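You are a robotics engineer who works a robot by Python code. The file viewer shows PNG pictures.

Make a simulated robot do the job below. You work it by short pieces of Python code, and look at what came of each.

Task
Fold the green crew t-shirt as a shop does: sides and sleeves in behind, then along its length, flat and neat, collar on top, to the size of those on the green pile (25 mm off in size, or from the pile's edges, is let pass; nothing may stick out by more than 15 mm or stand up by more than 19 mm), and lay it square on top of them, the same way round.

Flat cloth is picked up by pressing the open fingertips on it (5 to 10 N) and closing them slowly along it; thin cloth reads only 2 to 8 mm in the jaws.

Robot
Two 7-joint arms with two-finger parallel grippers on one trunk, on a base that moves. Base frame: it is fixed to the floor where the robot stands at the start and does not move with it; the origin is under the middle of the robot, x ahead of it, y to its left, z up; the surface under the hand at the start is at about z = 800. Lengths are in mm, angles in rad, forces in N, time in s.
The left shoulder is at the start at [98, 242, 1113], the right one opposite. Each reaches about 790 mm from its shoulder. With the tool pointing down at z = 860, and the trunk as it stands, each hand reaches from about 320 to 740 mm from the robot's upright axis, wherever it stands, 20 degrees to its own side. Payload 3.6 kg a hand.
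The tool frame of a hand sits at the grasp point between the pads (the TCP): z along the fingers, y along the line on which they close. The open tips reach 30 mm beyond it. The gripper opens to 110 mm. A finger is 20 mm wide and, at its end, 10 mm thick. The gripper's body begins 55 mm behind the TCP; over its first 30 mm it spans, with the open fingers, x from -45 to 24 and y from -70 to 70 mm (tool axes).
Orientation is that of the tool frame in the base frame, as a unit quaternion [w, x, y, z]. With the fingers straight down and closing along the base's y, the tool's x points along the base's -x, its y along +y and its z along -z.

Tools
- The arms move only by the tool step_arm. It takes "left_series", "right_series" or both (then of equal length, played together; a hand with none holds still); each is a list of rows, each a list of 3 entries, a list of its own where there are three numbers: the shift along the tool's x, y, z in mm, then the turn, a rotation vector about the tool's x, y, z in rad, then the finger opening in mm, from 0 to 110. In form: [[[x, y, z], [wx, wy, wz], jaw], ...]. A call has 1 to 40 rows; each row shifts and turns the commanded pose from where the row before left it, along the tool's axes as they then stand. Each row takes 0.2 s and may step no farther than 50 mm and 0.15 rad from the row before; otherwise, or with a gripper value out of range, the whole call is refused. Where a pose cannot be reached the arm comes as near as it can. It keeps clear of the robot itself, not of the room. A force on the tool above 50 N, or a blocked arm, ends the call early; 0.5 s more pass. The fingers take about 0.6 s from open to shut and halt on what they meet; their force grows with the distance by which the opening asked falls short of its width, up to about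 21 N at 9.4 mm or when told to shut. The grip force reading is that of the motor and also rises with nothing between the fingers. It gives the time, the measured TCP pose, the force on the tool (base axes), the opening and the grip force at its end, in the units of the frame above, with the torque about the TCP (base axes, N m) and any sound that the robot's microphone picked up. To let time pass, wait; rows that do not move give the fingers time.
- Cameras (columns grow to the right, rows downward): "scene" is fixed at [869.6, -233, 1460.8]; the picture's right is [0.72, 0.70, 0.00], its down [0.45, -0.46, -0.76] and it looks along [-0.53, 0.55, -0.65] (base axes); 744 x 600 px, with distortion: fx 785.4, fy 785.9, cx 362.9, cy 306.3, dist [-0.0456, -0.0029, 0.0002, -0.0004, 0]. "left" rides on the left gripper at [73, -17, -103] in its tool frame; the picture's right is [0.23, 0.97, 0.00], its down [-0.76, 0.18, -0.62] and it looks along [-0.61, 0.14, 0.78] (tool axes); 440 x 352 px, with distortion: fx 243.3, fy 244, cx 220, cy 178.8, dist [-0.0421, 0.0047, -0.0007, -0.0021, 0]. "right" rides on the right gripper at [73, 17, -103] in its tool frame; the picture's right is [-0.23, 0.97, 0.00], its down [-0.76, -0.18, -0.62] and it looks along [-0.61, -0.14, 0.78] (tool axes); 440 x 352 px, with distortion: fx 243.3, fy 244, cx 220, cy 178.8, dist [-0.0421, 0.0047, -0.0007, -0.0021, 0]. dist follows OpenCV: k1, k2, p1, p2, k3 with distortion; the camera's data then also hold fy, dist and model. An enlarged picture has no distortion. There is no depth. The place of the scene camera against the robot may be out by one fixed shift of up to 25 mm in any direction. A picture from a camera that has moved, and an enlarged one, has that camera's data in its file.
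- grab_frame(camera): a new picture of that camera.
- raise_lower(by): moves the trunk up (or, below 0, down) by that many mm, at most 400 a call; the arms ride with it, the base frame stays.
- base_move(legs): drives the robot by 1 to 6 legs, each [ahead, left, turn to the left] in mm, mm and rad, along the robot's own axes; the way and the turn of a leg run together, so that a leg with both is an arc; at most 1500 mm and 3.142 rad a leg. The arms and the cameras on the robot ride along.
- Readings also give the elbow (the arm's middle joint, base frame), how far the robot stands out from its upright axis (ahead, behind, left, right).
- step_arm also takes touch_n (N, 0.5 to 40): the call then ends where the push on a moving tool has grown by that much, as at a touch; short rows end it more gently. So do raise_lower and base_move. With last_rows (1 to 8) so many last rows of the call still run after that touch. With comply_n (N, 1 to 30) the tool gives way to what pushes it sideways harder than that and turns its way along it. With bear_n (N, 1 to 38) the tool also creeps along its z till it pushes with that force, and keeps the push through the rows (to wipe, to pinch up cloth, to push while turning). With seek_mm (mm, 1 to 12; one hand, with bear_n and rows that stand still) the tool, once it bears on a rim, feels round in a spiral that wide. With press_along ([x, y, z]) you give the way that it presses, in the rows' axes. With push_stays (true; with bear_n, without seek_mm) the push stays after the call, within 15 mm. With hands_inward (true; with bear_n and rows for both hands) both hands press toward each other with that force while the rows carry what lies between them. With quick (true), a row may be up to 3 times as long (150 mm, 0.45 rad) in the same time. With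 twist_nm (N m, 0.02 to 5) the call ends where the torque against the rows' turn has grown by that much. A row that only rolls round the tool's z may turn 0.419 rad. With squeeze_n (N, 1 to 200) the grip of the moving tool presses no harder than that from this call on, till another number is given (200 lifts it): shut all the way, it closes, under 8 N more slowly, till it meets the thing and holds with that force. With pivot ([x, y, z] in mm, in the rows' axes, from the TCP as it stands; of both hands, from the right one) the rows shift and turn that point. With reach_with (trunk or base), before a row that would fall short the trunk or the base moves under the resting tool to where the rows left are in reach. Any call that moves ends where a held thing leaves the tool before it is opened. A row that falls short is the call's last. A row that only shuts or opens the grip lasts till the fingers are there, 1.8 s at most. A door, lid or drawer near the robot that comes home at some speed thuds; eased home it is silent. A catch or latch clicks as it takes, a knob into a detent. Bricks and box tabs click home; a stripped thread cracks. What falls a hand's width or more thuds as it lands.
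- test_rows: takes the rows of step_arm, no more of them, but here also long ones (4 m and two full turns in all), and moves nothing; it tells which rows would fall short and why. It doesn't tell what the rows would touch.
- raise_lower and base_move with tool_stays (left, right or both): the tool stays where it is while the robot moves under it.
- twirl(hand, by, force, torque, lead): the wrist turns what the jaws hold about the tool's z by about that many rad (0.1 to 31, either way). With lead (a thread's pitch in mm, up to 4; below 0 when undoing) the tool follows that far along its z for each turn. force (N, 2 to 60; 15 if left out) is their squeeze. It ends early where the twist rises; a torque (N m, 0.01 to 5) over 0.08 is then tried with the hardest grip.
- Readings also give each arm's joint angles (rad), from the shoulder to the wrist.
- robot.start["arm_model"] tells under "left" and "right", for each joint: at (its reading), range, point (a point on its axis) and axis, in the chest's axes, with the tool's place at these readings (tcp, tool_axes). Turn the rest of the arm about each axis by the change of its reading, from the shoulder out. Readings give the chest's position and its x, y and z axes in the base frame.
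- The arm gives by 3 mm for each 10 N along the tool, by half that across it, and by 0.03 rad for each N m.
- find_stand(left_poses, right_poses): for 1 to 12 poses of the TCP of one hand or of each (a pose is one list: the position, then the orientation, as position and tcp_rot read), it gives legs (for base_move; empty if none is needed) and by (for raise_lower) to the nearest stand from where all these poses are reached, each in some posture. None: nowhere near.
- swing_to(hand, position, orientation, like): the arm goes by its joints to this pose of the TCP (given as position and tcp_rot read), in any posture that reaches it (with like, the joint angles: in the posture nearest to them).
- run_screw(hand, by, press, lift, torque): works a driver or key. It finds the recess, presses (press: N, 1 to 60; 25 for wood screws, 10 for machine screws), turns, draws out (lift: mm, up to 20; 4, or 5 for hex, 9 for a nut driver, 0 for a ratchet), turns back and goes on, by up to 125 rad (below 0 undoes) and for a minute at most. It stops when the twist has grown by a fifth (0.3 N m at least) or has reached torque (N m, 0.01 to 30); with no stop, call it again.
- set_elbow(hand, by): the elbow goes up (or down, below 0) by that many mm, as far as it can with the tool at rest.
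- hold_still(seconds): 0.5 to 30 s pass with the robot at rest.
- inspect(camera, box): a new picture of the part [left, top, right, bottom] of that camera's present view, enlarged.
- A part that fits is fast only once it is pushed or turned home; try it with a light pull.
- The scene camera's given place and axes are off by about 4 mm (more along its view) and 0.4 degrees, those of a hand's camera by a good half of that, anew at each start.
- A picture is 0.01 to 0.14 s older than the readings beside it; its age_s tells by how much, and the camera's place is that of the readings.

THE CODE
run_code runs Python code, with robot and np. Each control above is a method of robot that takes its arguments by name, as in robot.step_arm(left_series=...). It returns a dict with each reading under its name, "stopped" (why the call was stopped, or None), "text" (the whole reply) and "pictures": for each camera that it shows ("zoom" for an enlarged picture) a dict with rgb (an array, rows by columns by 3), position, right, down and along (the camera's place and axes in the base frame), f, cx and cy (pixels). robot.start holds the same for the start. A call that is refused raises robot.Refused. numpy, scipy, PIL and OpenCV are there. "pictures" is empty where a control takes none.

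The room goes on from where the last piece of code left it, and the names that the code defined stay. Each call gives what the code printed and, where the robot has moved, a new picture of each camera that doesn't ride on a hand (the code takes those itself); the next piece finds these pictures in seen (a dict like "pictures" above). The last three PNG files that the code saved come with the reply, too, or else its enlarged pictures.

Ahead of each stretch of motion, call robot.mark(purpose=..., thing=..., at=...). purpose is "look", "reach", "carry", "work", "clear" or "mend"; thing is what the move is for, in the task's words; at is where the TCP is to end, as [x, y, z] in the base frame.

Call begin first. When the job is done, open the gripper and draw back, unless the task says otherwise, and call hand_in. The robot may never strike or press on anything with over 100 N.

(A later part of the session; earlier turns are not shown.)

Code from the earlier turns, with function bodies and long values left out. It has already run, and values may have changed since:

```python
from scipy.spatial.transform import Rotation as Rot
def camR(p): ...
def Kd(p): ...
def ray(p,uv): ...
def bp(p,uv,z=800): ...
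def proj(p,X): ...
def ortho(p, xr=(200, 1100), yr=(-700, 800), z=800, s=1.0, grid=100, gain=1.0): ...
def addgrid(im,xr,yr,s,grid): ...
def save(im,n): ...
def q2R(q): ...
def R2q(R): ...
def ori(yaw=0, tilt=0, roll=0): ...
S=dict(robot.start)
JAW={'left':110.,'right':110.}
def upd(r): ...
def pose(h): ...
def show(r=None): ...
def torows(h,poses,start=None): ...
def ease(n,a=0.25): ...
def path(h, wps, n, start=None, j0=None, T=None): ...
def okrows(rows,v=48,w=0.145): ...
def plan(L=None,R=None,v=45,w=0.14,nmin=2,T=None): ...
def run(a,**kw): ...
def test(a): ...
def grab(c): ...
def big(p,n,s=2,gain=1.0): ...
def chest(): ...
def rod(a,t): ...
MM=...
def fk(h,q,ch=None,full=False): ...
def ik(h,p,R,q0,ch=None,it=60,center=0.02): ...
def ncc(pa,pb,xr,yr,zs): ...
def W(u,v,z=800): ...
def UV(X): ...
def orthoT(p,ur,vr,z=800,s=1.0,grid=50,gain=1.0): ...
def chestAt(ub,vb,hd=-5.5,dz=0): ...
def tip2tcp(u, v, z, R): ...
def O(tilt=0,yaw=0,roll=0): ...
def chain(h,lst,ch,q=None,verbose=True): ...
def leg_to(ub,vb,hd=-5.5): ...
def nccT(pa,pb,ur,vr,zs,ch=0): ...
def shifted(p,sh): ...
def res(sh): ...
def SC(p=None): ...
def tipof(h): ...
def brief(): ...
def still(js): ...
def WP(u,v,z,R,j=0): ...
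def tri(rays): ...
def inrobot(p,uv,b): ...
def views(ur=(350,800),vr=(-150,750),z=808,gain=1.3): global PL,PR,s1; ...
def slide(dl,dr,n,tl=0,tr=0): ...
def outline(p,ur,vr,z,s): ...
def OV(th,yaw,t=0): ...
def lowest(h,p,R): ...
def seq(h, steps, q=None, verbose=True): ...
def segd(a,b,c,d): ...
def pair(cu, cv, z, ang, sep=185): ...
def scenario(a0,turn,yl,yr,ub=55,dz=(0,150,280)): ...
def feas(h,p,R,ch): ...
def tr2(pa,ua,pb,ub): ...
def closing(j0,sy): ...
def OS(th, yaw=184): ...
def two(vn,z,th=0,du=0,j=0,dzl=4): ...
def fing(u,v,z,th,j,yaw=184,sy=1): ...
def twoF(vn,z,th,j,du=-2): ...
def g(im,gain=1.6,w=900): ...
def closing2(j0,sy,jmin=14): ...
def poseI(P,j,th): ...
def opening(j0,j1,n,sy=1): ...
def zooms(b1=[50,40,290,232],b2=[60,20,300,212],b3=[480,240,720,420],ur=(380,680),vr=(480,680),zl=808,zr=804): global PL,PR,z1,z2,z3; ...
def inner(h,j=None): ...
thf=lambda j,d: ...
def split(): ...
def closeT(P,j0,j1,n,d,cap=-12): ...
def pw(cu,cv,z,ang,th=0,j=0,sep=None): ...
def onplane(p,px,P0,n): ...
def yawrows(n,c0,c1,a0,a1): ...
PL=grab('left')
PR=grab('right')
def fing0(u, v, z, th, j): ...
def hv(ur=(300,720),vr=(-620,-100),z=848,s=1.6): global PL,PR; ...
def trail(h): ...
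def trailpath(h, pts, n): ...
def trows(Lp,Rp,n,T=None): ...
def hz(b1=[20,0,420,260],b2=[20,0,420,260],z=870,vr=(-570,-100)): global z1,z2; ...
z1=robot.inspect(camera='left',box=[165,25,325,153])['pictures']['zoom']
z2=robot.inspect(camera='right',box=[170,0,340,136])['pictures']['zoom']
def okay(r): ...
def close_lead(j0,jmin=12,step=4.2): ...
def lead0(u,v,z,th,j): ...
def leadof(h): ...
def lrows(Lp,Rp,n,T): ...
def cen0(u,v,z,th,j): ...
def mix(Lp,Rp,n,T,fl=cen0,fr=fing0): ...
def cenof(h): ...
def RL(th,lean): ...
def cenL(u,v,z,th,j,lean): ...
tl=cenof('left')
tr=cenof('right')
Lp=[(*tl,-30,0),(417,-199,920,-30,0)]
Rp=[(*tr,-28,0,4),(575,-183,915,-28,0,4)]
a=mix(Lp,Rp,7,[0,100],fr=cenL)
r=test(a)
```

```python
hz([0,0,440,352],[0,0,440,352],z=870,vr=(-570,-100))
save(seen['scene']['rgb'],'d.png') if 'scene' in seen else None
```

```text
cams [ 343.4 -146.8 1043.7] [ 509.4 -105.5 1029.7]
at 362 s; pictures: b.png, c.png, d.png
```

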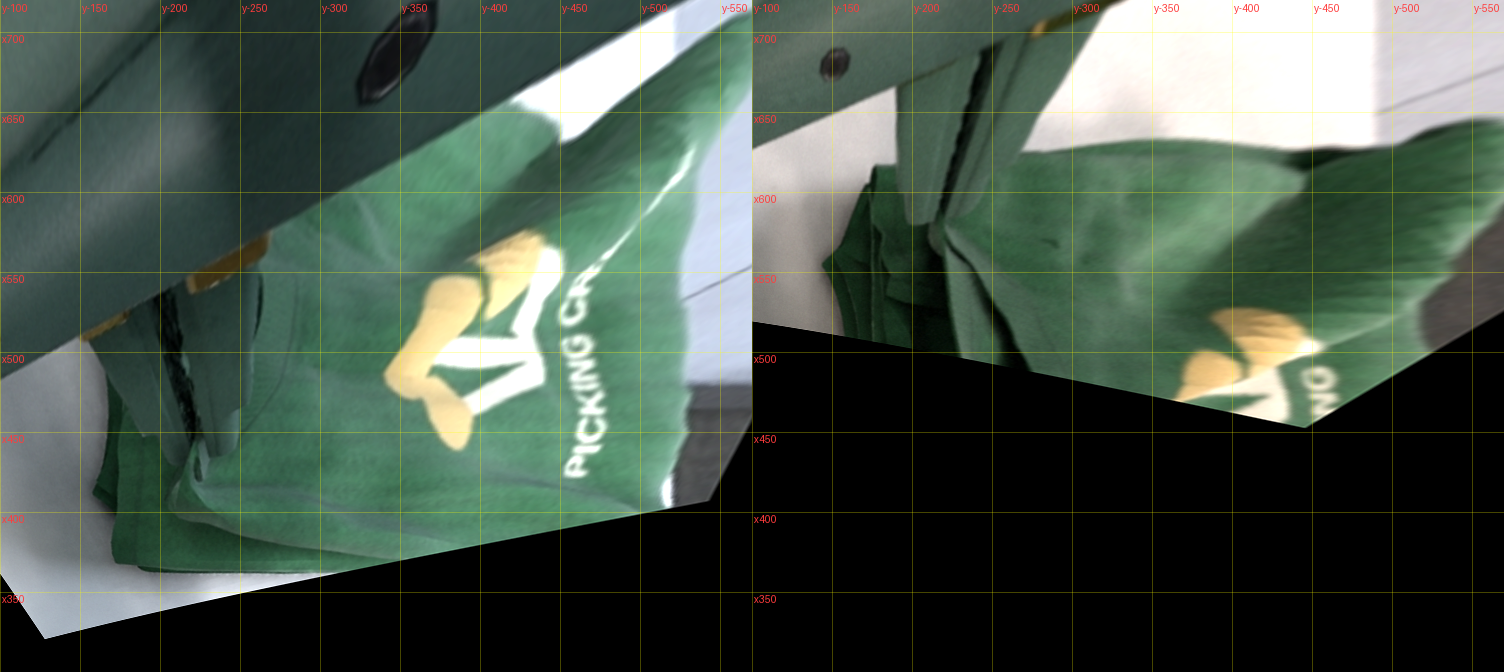

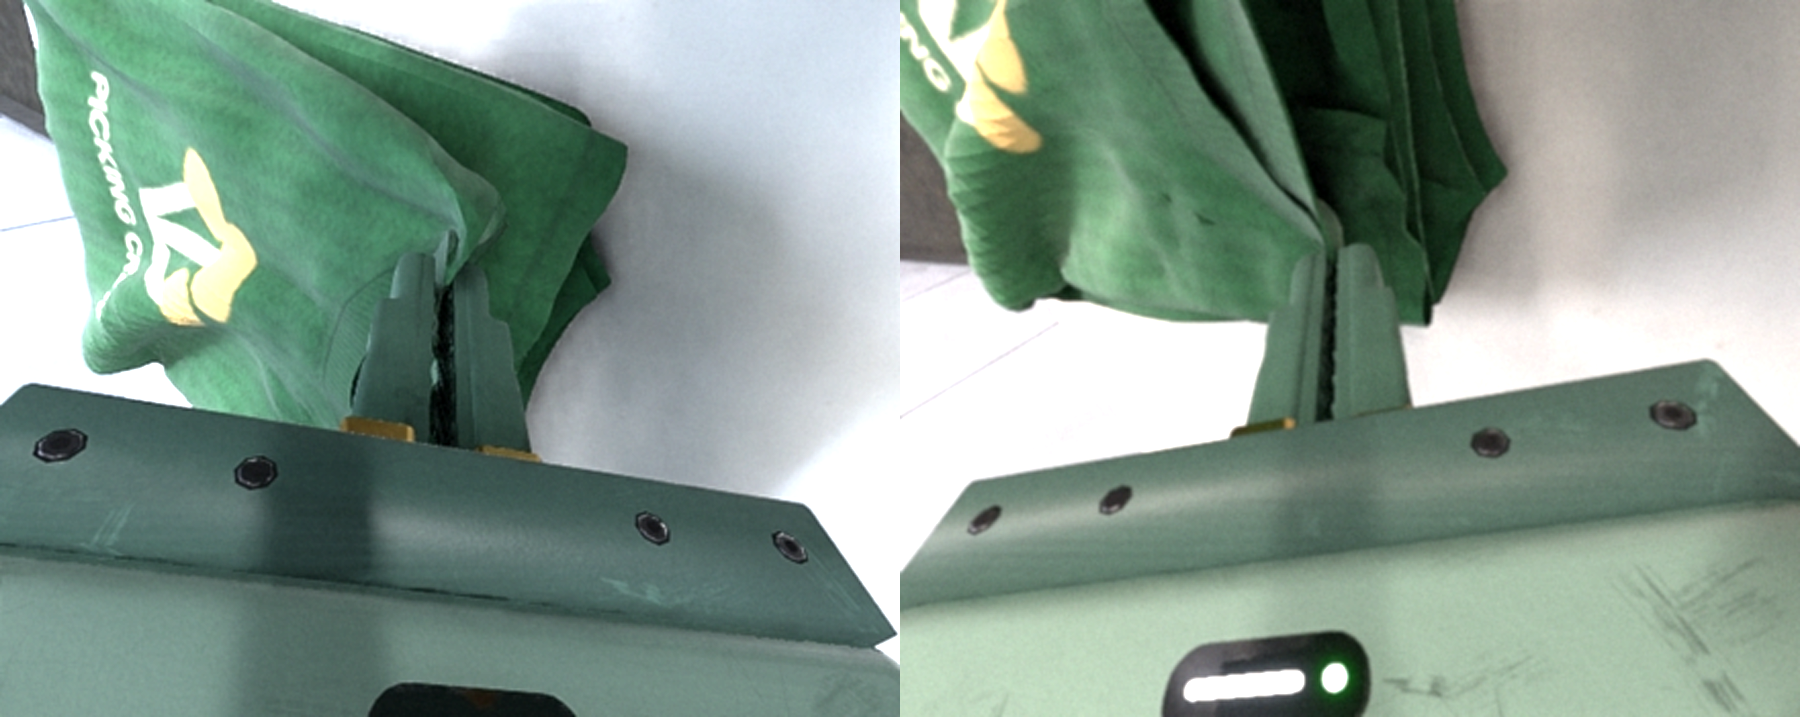

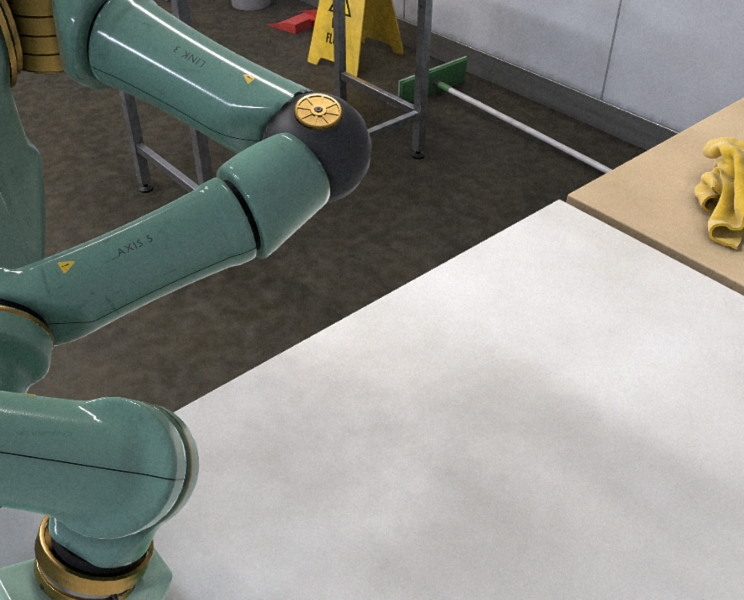

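```python
Lp=[(416.9,-199.6,920.6,-30,0),(416.5,-182,900,-33,0),(416,-174,874,-35,0)]
Rp=[(574.9,-182.8,915,-28,0,4),(574.5,-174,895,-31,0,4),(574,-172,869,-33,0,4)]
a=mix(Lp,Rp,10,[0,1,2],fl=cen0,fr=cenL)
r=test(a); print(okay(r))
print(np.round(np.array([x[0] for x in a['right_series']]),1))
```

```text
every row is in reach
True
[[-0.2  1.8  0.8]
 [-0.2  3.5  1.8]
 [-0.2  4.8  2.9]
 [-0.3  4.7  3.5]
 [-0.3  4.2  4.1]
 [-0.3  4.   4.6]
 [-0.3  4.1  5. ]
 [-0.3  4.   5.2]
 [-0.2  2.8  3.9]
 [-0.1  1.5  2.2]]
at 362 s; pictures: scene
```

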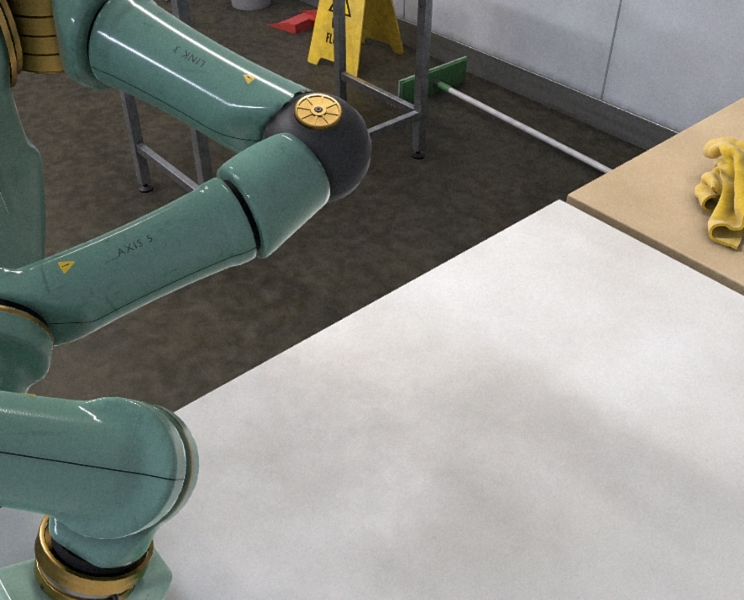

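```python
robot.mark(purpose='work',thing='green crew t-shirt',at=[float(x) for x in cen0(416,-174,874,-35,0)[0]])
run(a); brief(); print(cenof('left'),cenof('right'))
hz([0,0,440,352],[0,0,440,352],z=865,vr=(-570,-100))
```

```text
left tip [ 415.6 -173.8  874.3] F [1.8, -0.4, 0.9] w 3.8 g 4.2 q [ 1.31  0.55 -1.75  2.07  1.33 -0.94  1.84]
right tip [ 575.7 -171.6  868.8] F [-0.4, 0.2, 0.8] w 2.2 g 21.4 q [ 1.55 -0.36 -2.21  0.66 -2.08  2.01 -2.8 ]
t 364.0 stopped None ["left joints allow a turn about the tool's z of: [6.283, -1.222]", "right joints allow a turn about the tool's z of: [5.934, -0.175]"]
[ 415.7 -173.8  874.3] [ 574.1 -171.6  868.9]
cams [ 340.9 -111.7  992.4] [508.4 -84.9 976.7]
at 366 s; pictures: scene, a.png, b.png, c.png
```

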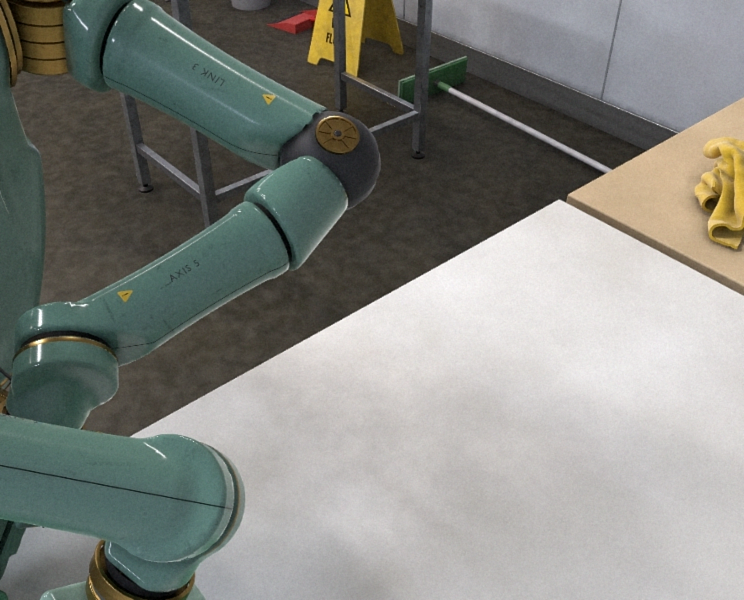

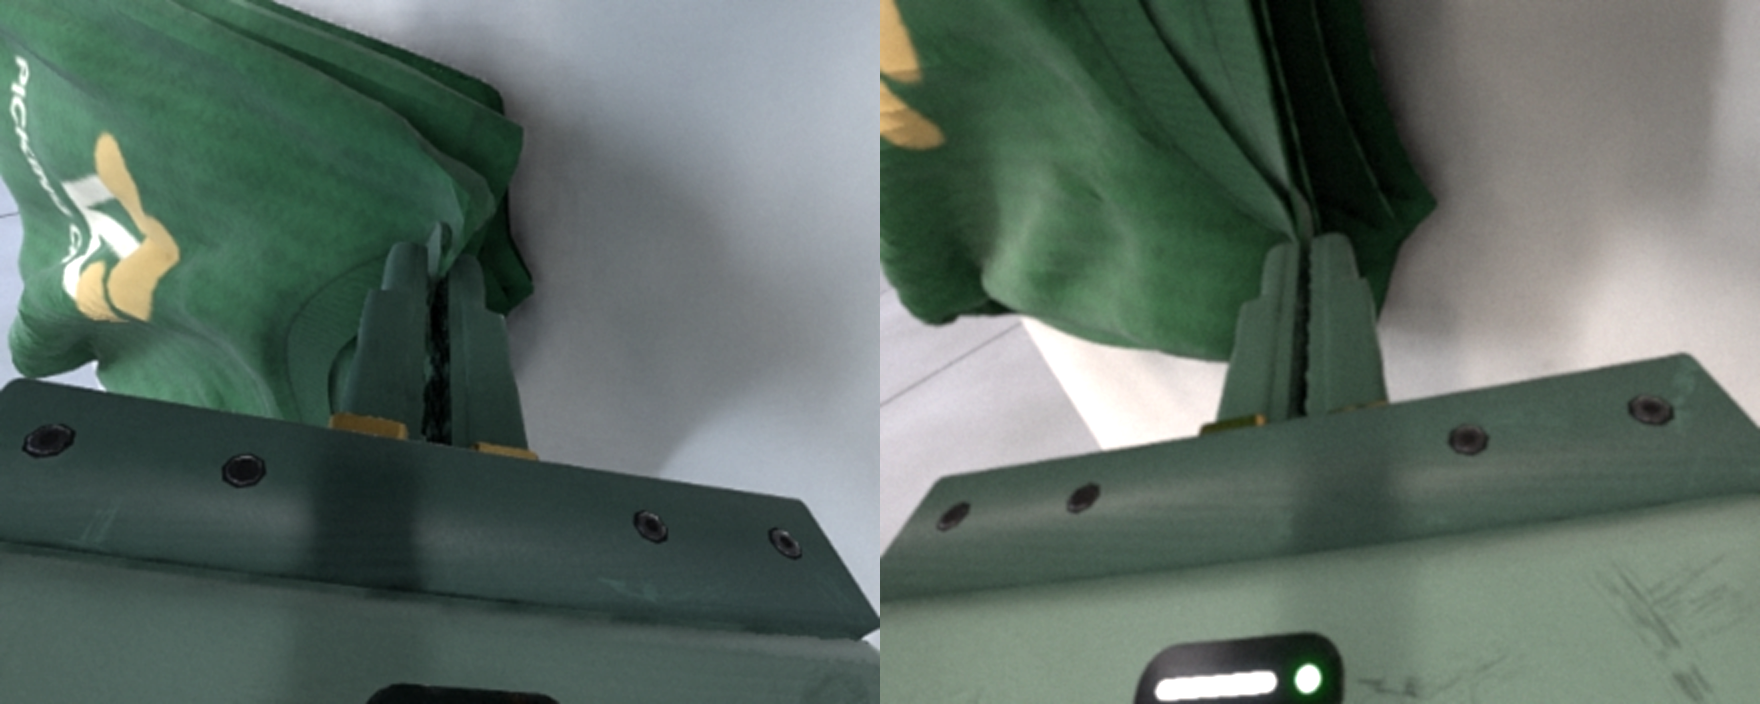

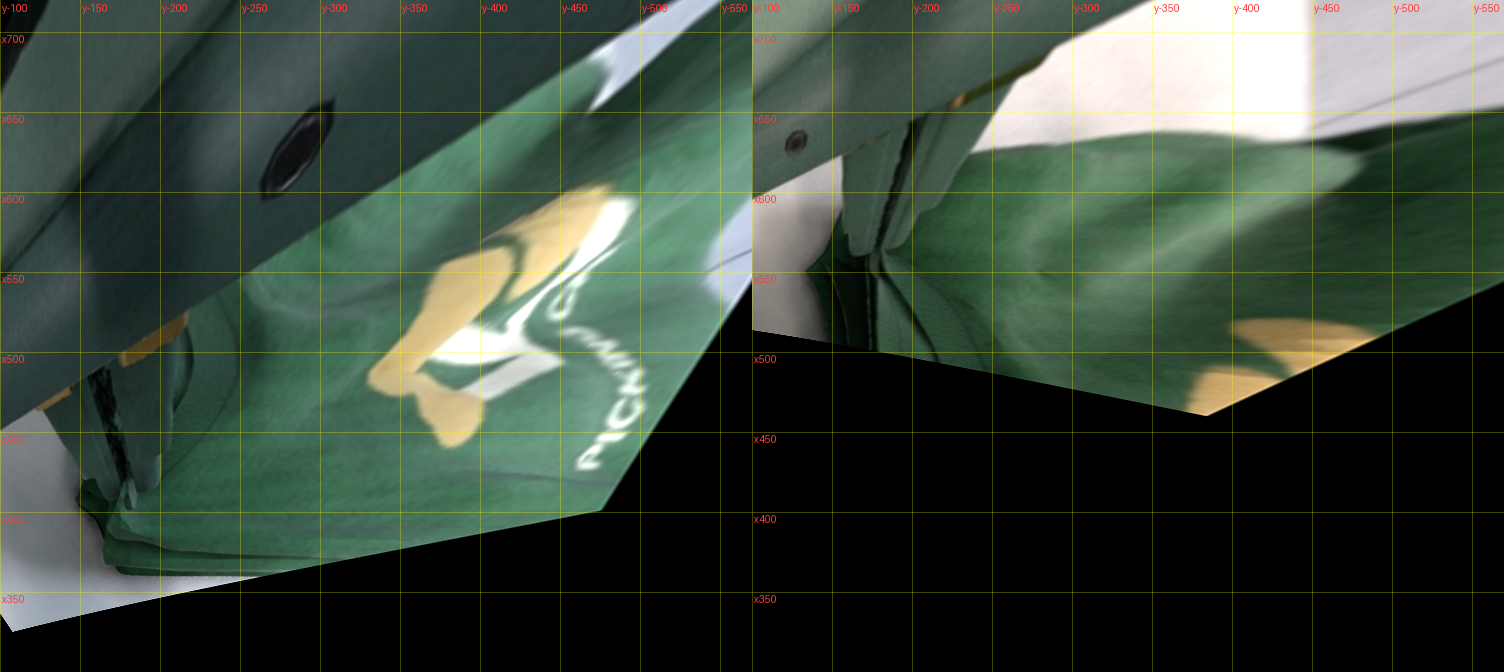

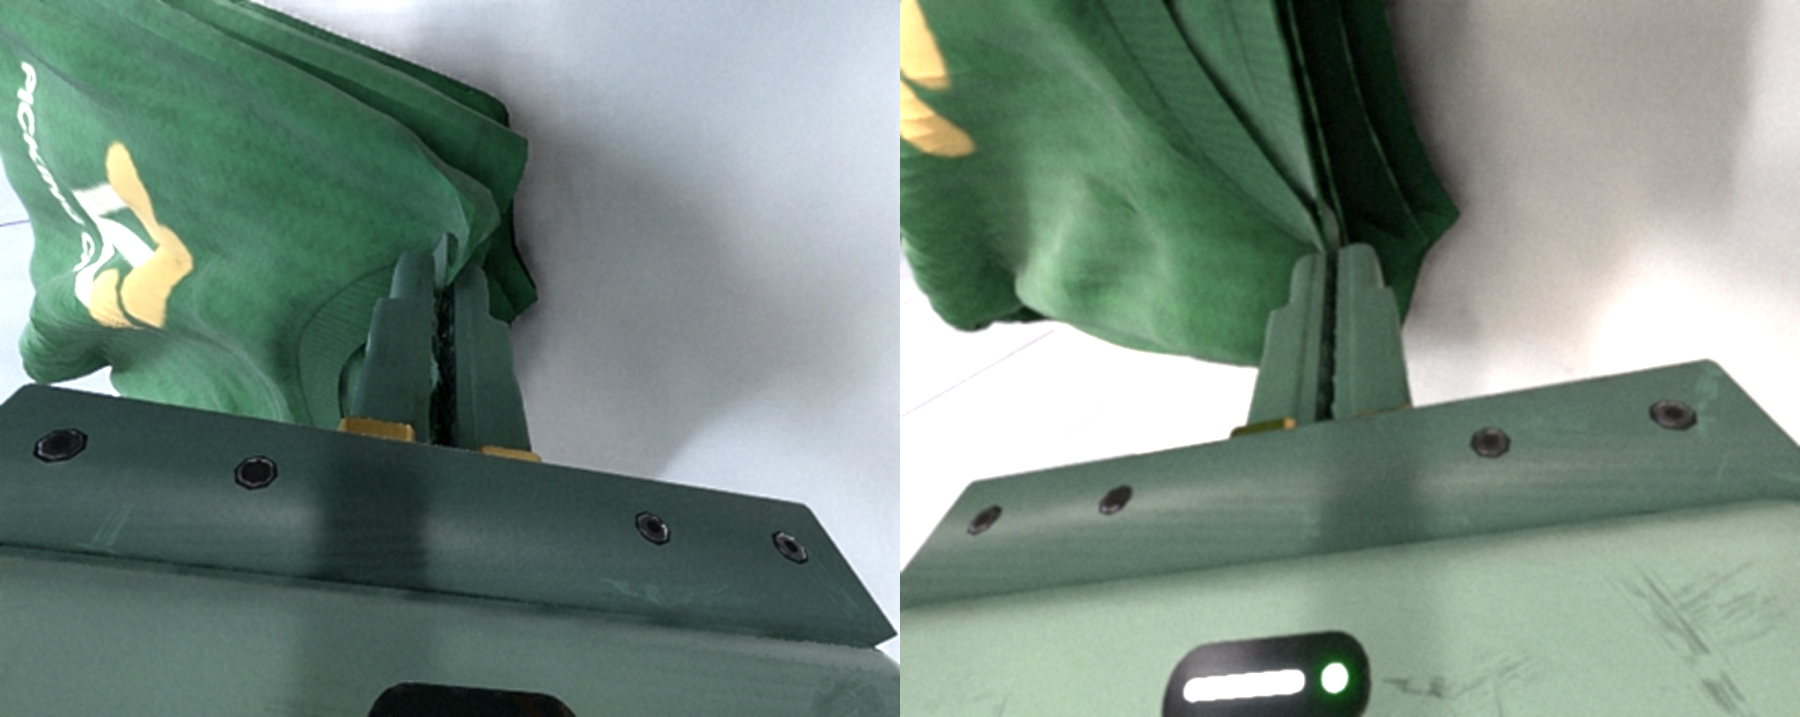

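```python
l0=trail('left'); r0=trail('right'); print(l0,r0)
cl=cenof('left'); cr=cenof('right')
# opening and sweeping out (centre poses)
Lp=[(cl[0],cl[1],cl[2],-35,0),(416,-170,872,-33,20),(416,-150,866,-20,24),(416,-128,866,-8,26),(416,-128,900,-3,34),(415,-170,1070,0,48)]
Rp=[(cr[0],cr[1],cr[2],-33,0,4),(574,-169,867,-30,20,4),(574,-149,861,-18,24,3),(575,-127,861,-7,26,2),(578,-127,895,-3,34,1),(596,-170,1050,0,48,0)]
a=mix(Lp,Rp,24,[0,2.0,4.5,7,9,15],fl=cen0,fr=cenL)
r=test(a)
for h in ('left','right'):
    print(np.round([np.linalg.norm(x[0]) for x in a[h+'_series']],0), np.round([np.linalg.norm(x[1]) for x in a[h+'_series']],2), np.round([x[2] for x in a[h+'_series']]))
if okay(r):
    robot.mark(purpose='clear',thing='green crew t-shirt',at=[float(x) for x in cen0(415,-170,1070,0,48)[0]])
    run(a); brief()
    hz([0,0,440,352],[0,0,440,352],z=865,vr=(-570,-100))
```

```text
[ 415.7 -179.5  878.2] [ 574.3 -176.7  872.2]
every row is in reach
[ 0.  0.  1.  1.  2.  3.  5.  5.  6.  7.  4.  4. 15. 17. 17. 19. 20. 22.
 23. 21. 18. 15. 12.  8.] [0.01 0.   0.01 0.01 0.02 0.05 0.08 0.08 0.07 0.07 0.06 0.05 0.04 0.02
 0.01 0.01 0.01 0.01 0.01 0.   0.   0.   0.   0.  ] [ 3.  7. 12. 17. 20. 22. 23. 24. 25. 25. 26. 27. 31. 34. 37. 39. 41. 43.
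 45. 46. 47. 47. 48. 48.]
[ 0.  0.  0.  1.  1.  3.  5.  6.  6.  7.  4.  4. 15. 17. 16. 18. 19. 21.
 21. 19. 17. 14. 11.  7.] [0.01 0.   0.01 0.02 0.02 0.05 0.07 0.07 0.07 0.07 0.06 0.04 0.03 0.02
 0.01 0.01 0.01 0.01 0.01 0.   0.   0.   0.   0.  ] [ 3.  7. 12. 17. 20. 22. 23. 24. 25. 25. 26. 27. 31. 34. 37. 39. 41. 43.
 45. 46. 47. 47. 48. 48.]
left tip [ 416.1 -169.2 1070.4] F [0.0, 0.3, 0.3] w 49.0 g 0.1 q [ 2.06  0.16 -1.71  1.93  2.4  -1.65  2.19]
right tip [ 596.6 -169.9 1050. ] F [0.2, -0.2, -0.1] w 47.5 g 0.0 q [ 1.89  0.18 -1.74  1.3  -1.91  1.83 -2.6 ]
t 374.1 stopped None ["left joints allow a turn about the tool's z of: [5.934, -1.571]", "right joints allow a turn about the tool's z of: [5.934, -0.349]"]
cams [ 342.5 -185.5 1202.7] [ 524.3 -151.4 1183.5]
at 374 s; pictures: scene, a.png, b.png, c.png
```

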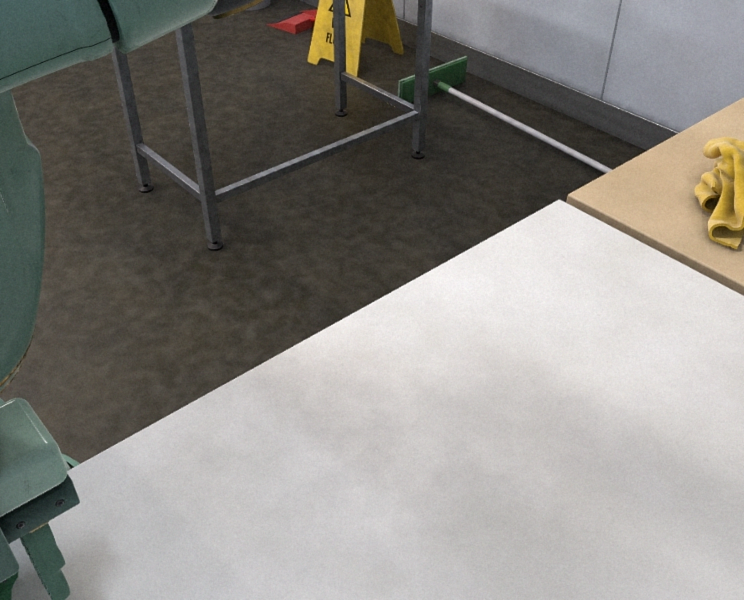

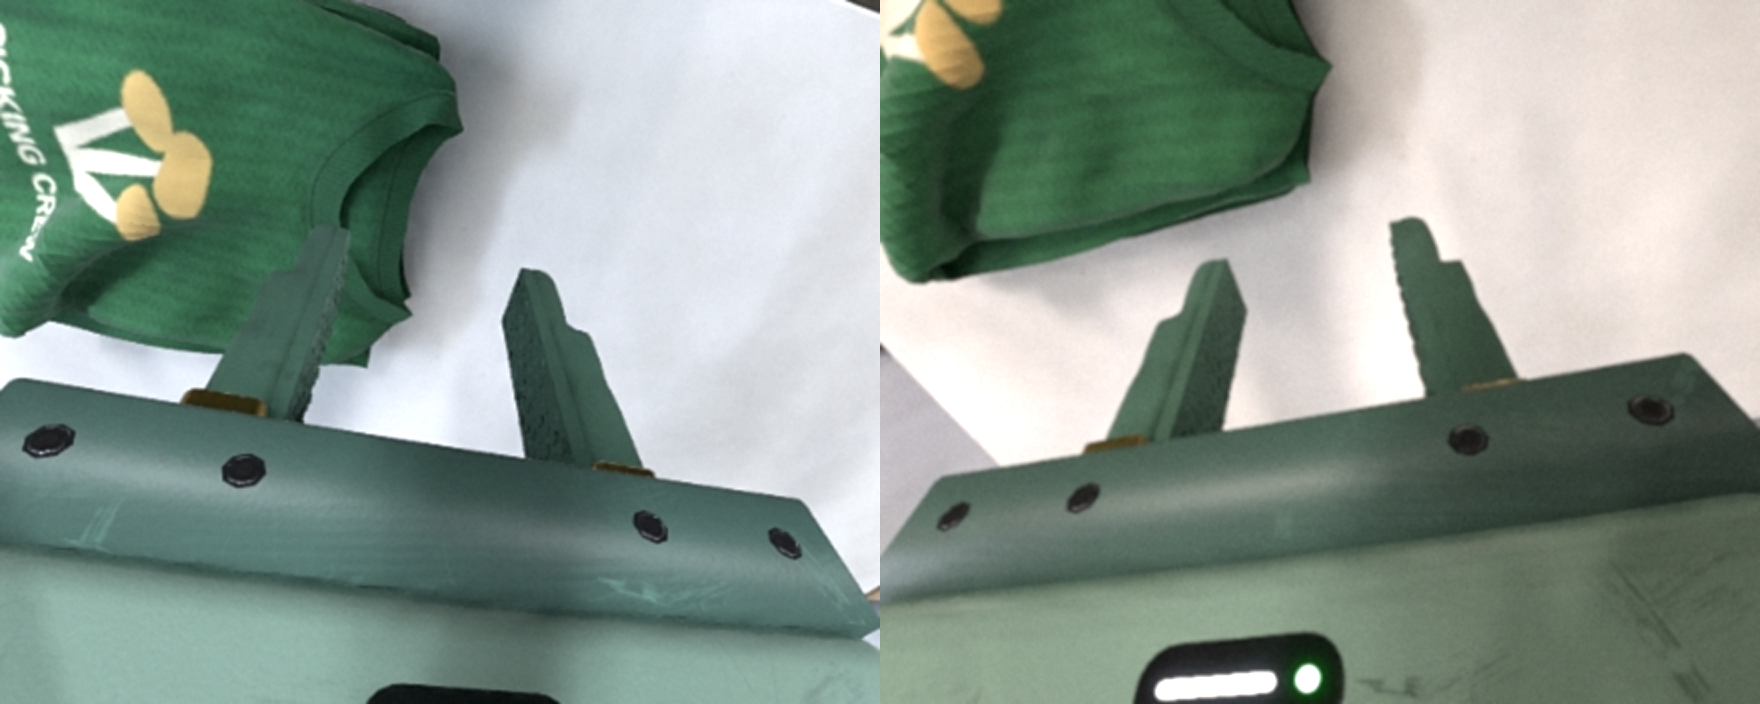

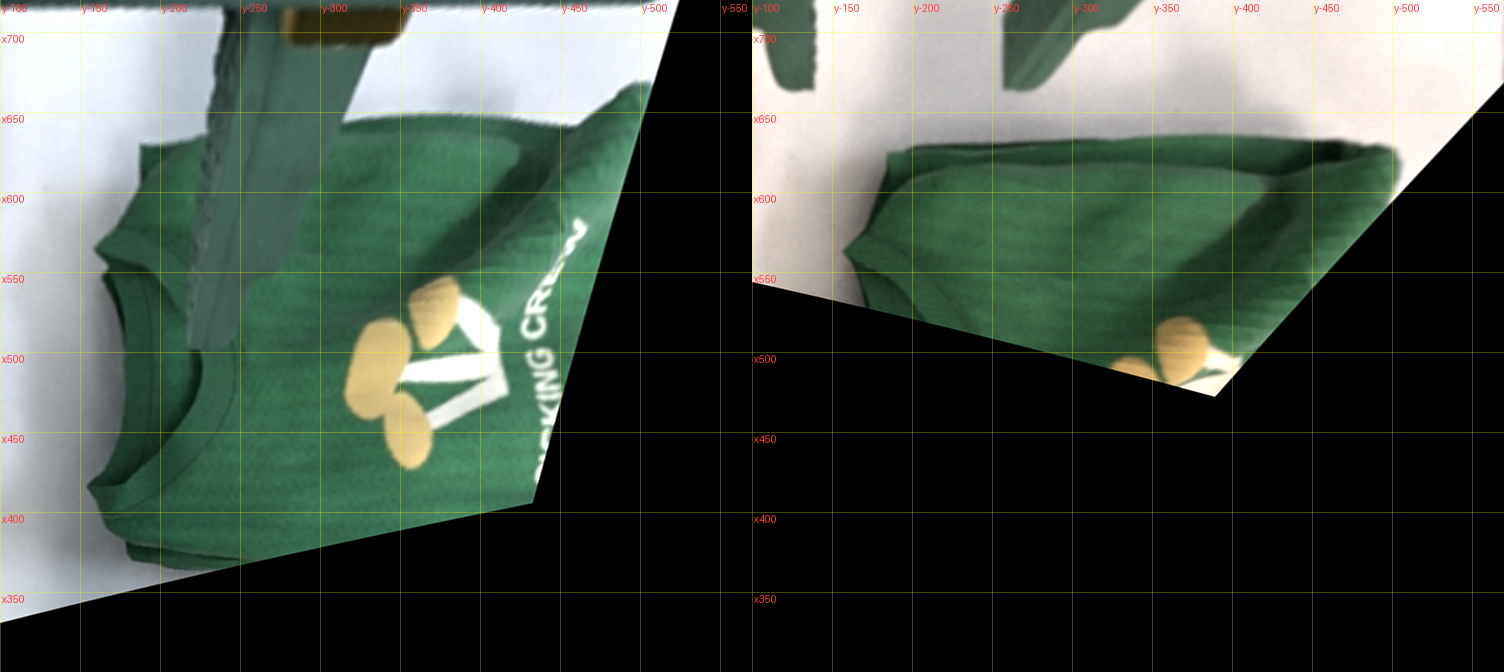

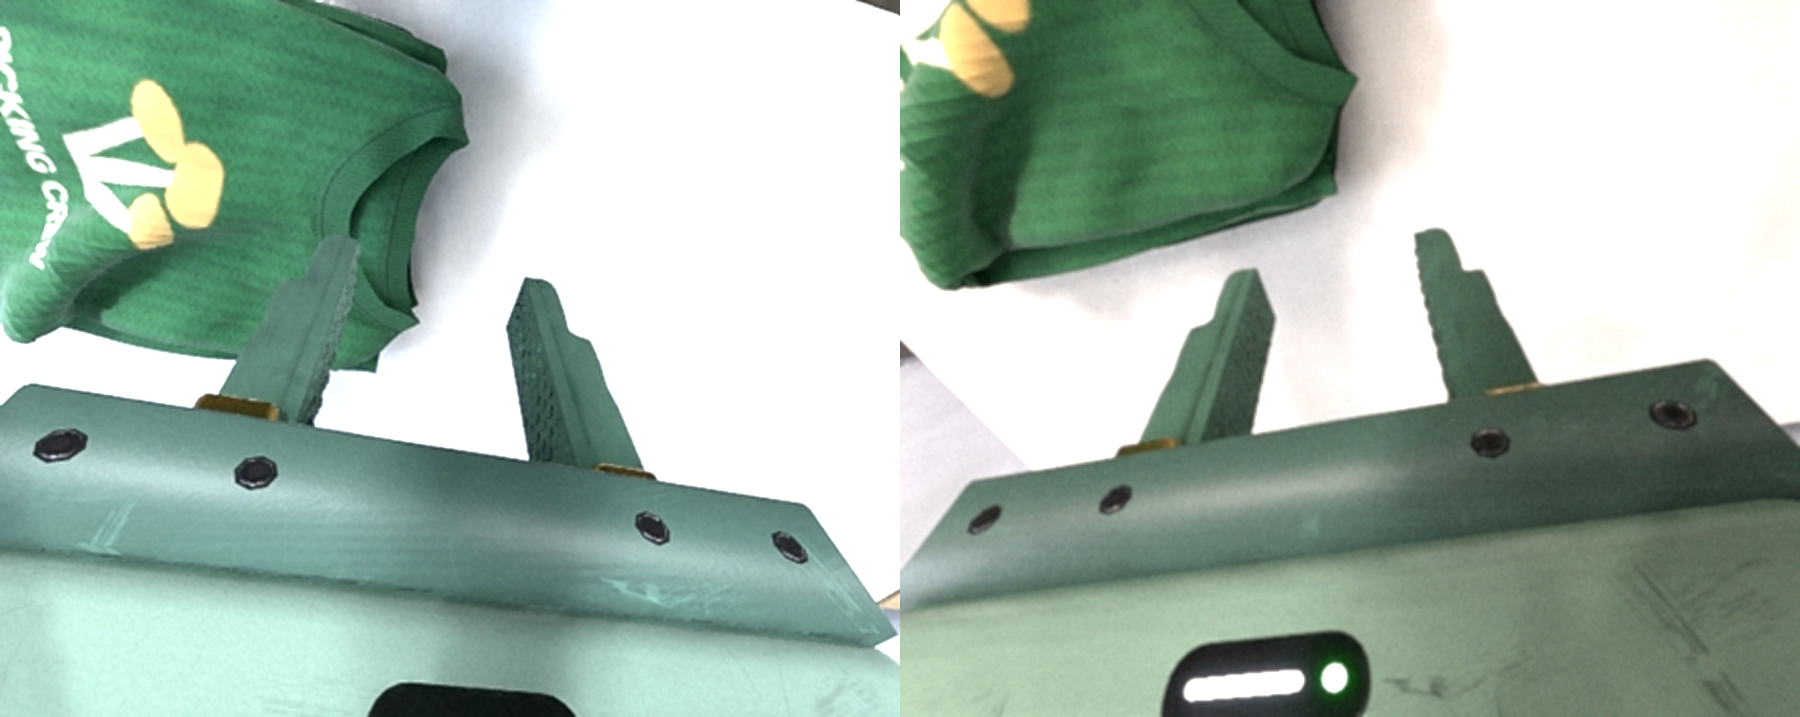

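```python
P1L,P1R,Z1L,Z1R=PL,PR,z1,z2
print(np.round(MM['left']['rg'],2).tolist()); print(np.round(MM['right']['rg'],2).tolist())
def chest_at(ub,vb,hd,dz=0):
    t,R=chest(); x,y,h=S['robot x, y, heading']
    Rz=Rot.from_rotvec([0,0,np.radians(hd)-h]).as_matrix()
    b=W(ub,vb,0); 
    return (Rz@(t-np.array([x,y,0]))+np.array([b[0],b[1],dz]),Rz@R)
for (ub,vb,hd) in [(73,-340,-5.5),(73,-340,-15),(73,-340,-23)]:
    ch=chest_at(ub,vb,hd); print('stand',ub,vb,hd)
    for h,u in (('left',414),('right',596)):
        q=np.array(S[h+'_joint angles'])
        for (v,z,th,j) in [(-400,1000,0,48),(-455,856,0,48),(-455,856,10,12),(-490,866,25,12),(-490,860,30,50),(-540,860,25,50)]:
            p,R,_=lead0(u,v,z,th,j); q,e,er=ik(h,p,R,q,ch)
            print('  ',h,v,z,th,np.round(q,2),round(e,1),round(er,2))
```

```text
[[-1.15, 2.97], [-0.4, 2.57], [-2.57, 2.57], [0.03, 2.51], [-2.86, 2.86], [-2.86, 2.86], [-3.0, 3.0]]
[[-1.15, 2.97], [-0.4, 2.57], [-2.57, 2.57], [0.03, 2.51], [-2.86, 2.86], [-2.86, 2.86], [-3.0, 3.0]]
stand 73 -340 -5.5
   left -400 1000 0 [ 1.87 -0.06 -1.75  1.73  2.21 -1.62  2.25] 0.0 0.0
   left -455 856 0 [ 1.34 -0.23 -1.72  1.38  1.79 -1.74  2.2 ] 0.0 0.0
   left -455 856 10 [ 1.32 -0.3  -1.72  1.28  1.9  -1.98  2.28] 0.0 0.0
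   left -490 866 25 [ 1.29 -0.38 -1.77  1.05  2.05 -2.23  2.41] 80.3 0.11
   left -490 860 30 [ 1.02 -0.38 -1.43  0.93  1.78 -2.61  2.53] 121.8 0.18
   left -540 860 25 [ 1.04 -0.38 -1.42  0.86  1.77 -2.56  2.59] 179.5 0.34
   right -400 1000 0 [ 1.88  0.35 -1.87  1.46 -1.85  1.63 -2.57] 0.0 0.0
   right -455 856 0 [ 1.62  0.43 -1.96  1.42 -1.95  1.36 -2.53] 0.0 0.0
   right -455 856 10 [ 1.56  0.5  -1.88  1.43 -1.86  1.23 -2.57] 0.0 0.0
   right -490 866 25 [ 1.44  0.71 -1.72  1.44 -1.65  1.13 -2.85] 0.0 0.0
   right -490 860 30 [ 1.35  0.75 -1.65  1.39 -1.57  1.09 -2.98] 1.8 0.01
   right -540 860 25 [ 1.55  0.82 -1.93  1.41 -1.46  1.02 -2.98] 9.5 0.05
stand 73 -340 -15
   left -400 1000 0 [ 1.94  0.1  -1.83  1.89  2.2  -1.52  2.34] 0.0 0.0
   left -455 856 0 [ 1.45 -0.06 -1.82  1.56  1.81 -1.61  2.32] 0.0 0.0
   left -455 856 10 [ 1.44 -0.13 -1.81  1.46  1.96 -1.83  2.38] 0.0 0.0
   left -490 866 25 [ 1.15 -0.38 -1.49  0.99  2.02 -2.56  2.59] 18.5 0.03
   left -490 860 30 [ 1.1  -0.38 -1.48  0.87  1.95 -2.6   2.59] 65.9 0.11
   left -540 860 25 [ 1.12 -0.38 -1.43  0.82  1.83 -2.46  2.54] 110.2 0.22
   right -400 1000 0 [ 1.86  0.08 -1.87  1.21 -1.79  1.64 -2.72] 0.0 0.0
   right -455 856 0 [ 1.6   0.16 -1.97  1.16 -1.87  1.38 -2.7 ] 0.0 0.0
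   right -455 856 10 [ 1.55  0.22 -1.88  1.18 -1.78  1.27 -2.74] 0.0 0.0
   right -490 866 25 [ 1.48  0.42 -1.77  1.21 -1.57  1.17 -2.98] 0.8 0.0
   right -490 860 30 [ 1.35  0.53 -1.61  1.22 -1.68  1.18 -2.98] 26.4 0.12
   right -540 860 25 [ 1.39  0.61 -1.63  1.25 -1.75  1.23 -2.98] 28.4 0.15
stand 73 -340 -23
   left -400 1000 0 [ 2.01  0.25 -1.9   2.03  2.17 -1.45  2.42] 0.0 0.0
   left -455 856 0 [ 1.53  0.08 -1.88  1.7   1.8  -1.51  2.43] 0.0 0.0
   left -455 856 10 [ 1.52  0.02 -1.89  1.61  1.97 -1.71  2.46] 0.0 0.0
   left -490 866 25 [ 1.46 -0.27 -1.87  1.15  2.26 -2.09  2.48] 0.0 0.0
   left -490 860 30 [ 1.19 -0.38 -1.57  0.88  2.11 -2.52  2.6 ] 3.6 0.01
   left -540 860 25 [ 1.33 -0.38 -1.79  0.83  2.14 -2.15  2.41] 48.2 0.08
   right -400 1000 0 [ 1.83 -0.16 -1.86  0.96 -1.78  1.68 -2.89] 0.0 0.0
   right -455 856 0 [ 1.56 -0.08 -1.95  0.89 -1.84  1.43 -2.88] 0.0 0.0
   right -455 856 10 [ 1.52 -0.03 -1.87  0.91 -1.75  1.34 -2.93] 0.0 0.0
   right -490 866 25 [ 1.59  0.2  -2.    1.09 -1.34  1.05 -2.98] 13.8 0.09
   right -490 860 30 [ 1.54  0.3  -1.96  1.11 -1.34  0.99 -2.98] 28.8 0.18
   right -540 860 25 [ 1.62  0.35 -2.06  1.14 -1.34  1.   -2.98] 34.3 0.21
at 374 s; pictures: none, as the robot has not moved
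```

```python
lg=leg_to(73,-340,-11); print(lg)
robot.mark(purpose='reach',thing='green crew t-shirt',at=[float(x) for x in W(414,-455,886)])
upd(robot.base_move(legs=[lg])); brief(); print(UV(np.r_[S['robot x, y, heading'][:2],0]),np.degrees(S['robot x, y, heading'][2]))
hz([0,0,440,352],[0,0,440,352],z=870,vr=(-570,-100))
```

```text
[8.110701275835414, -188.80928511137185, -0.10698621771937623]
left tip [ 414.2 -388.  1069.9] F [0.3, 0.0, 0.7] w 49.0 g 0.1 q [ 2.06  0.16 -1.71  1.93  2.4  -1.65  2.19]
right tip [ 593.3 -406.1 1050. ] F [0.5, 0.1, 0.5] w 47.5 g 0.1 q [ 1.89  0.18 -1.74  1.3  -1.91  1.83 -2.6 ]
t 375.9 stopped None []
[  70.6 -338.8    0. ] -10.427831871380983
cams [ 339.1 -397.1 1202.3] [ 523.4 -380.7 1183.6]
at 376 s; pictures: scene, a.png, b.png, c.png
```

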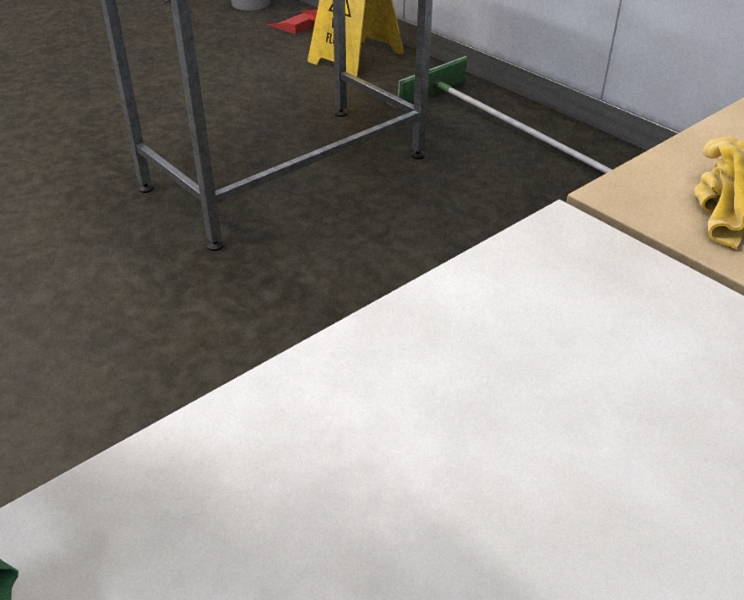

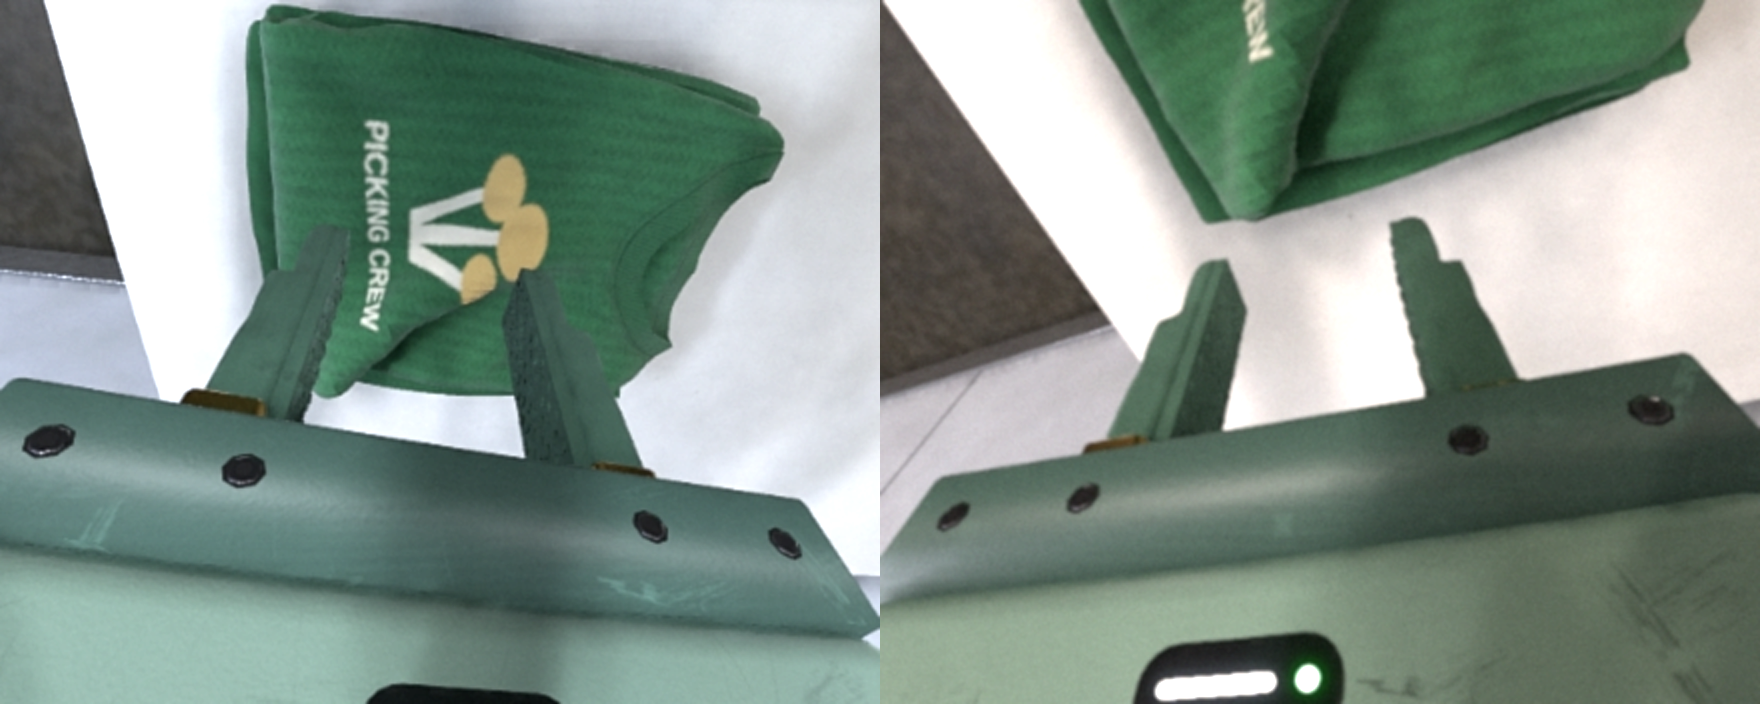

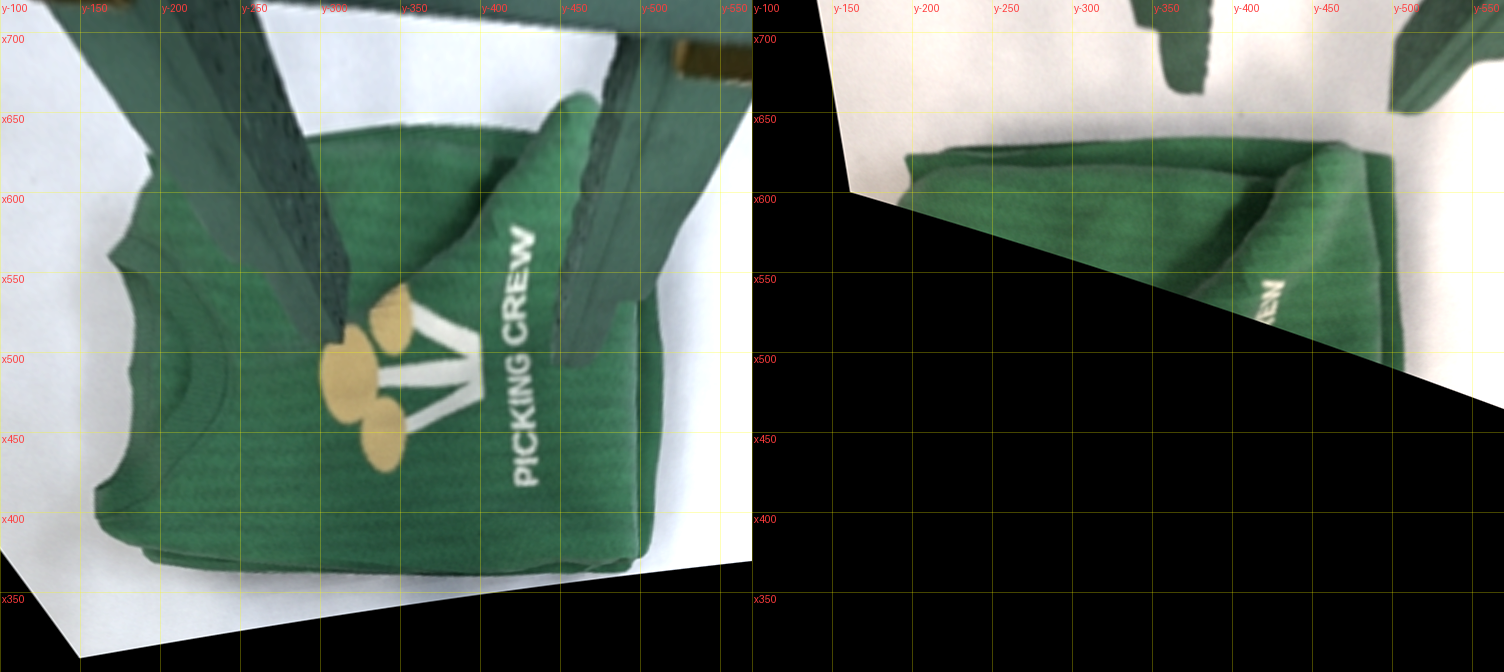

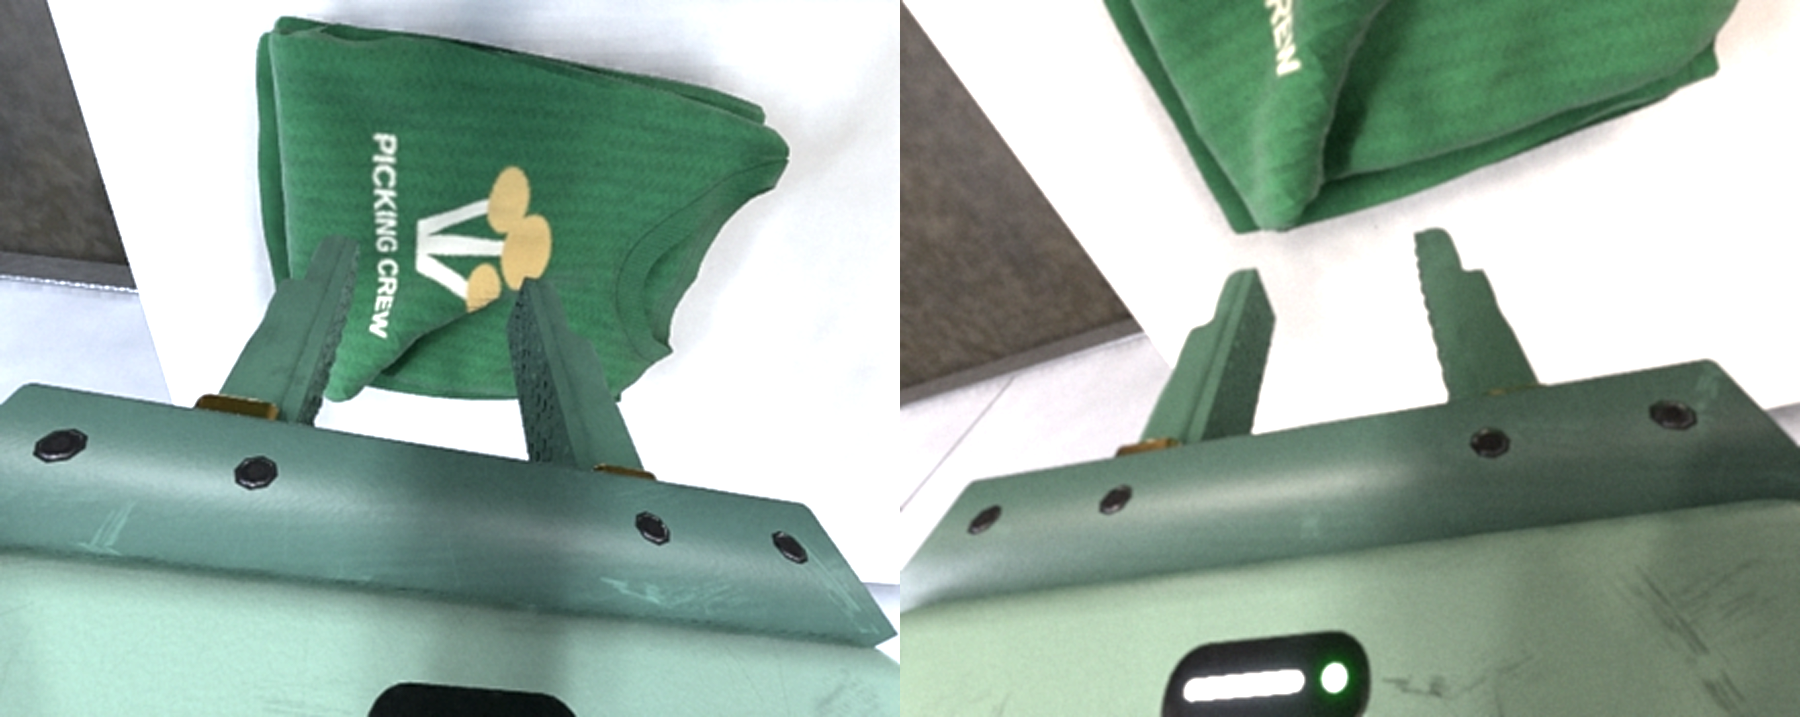

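```python
P2L,P2R,Z2L,Z2R=PL,PR,z1,z2
za=robot.inspect(camera='left',box=[110,0,330,200])['pictures']['zoom']
zb=robot.inspect(camera='right',box=[90,0,290,130])['pictures']['zoom']
print(za['rgb'].shape,zb['rgb'].shape)
save(g(za['rgb'],1.6),'a.png'); save(g(zb['rgb'],1.6),'b.png')
```

```text
(351, 440, 3) (351, 440, 3)
at 376 s; pictures: a.png, b.png
```

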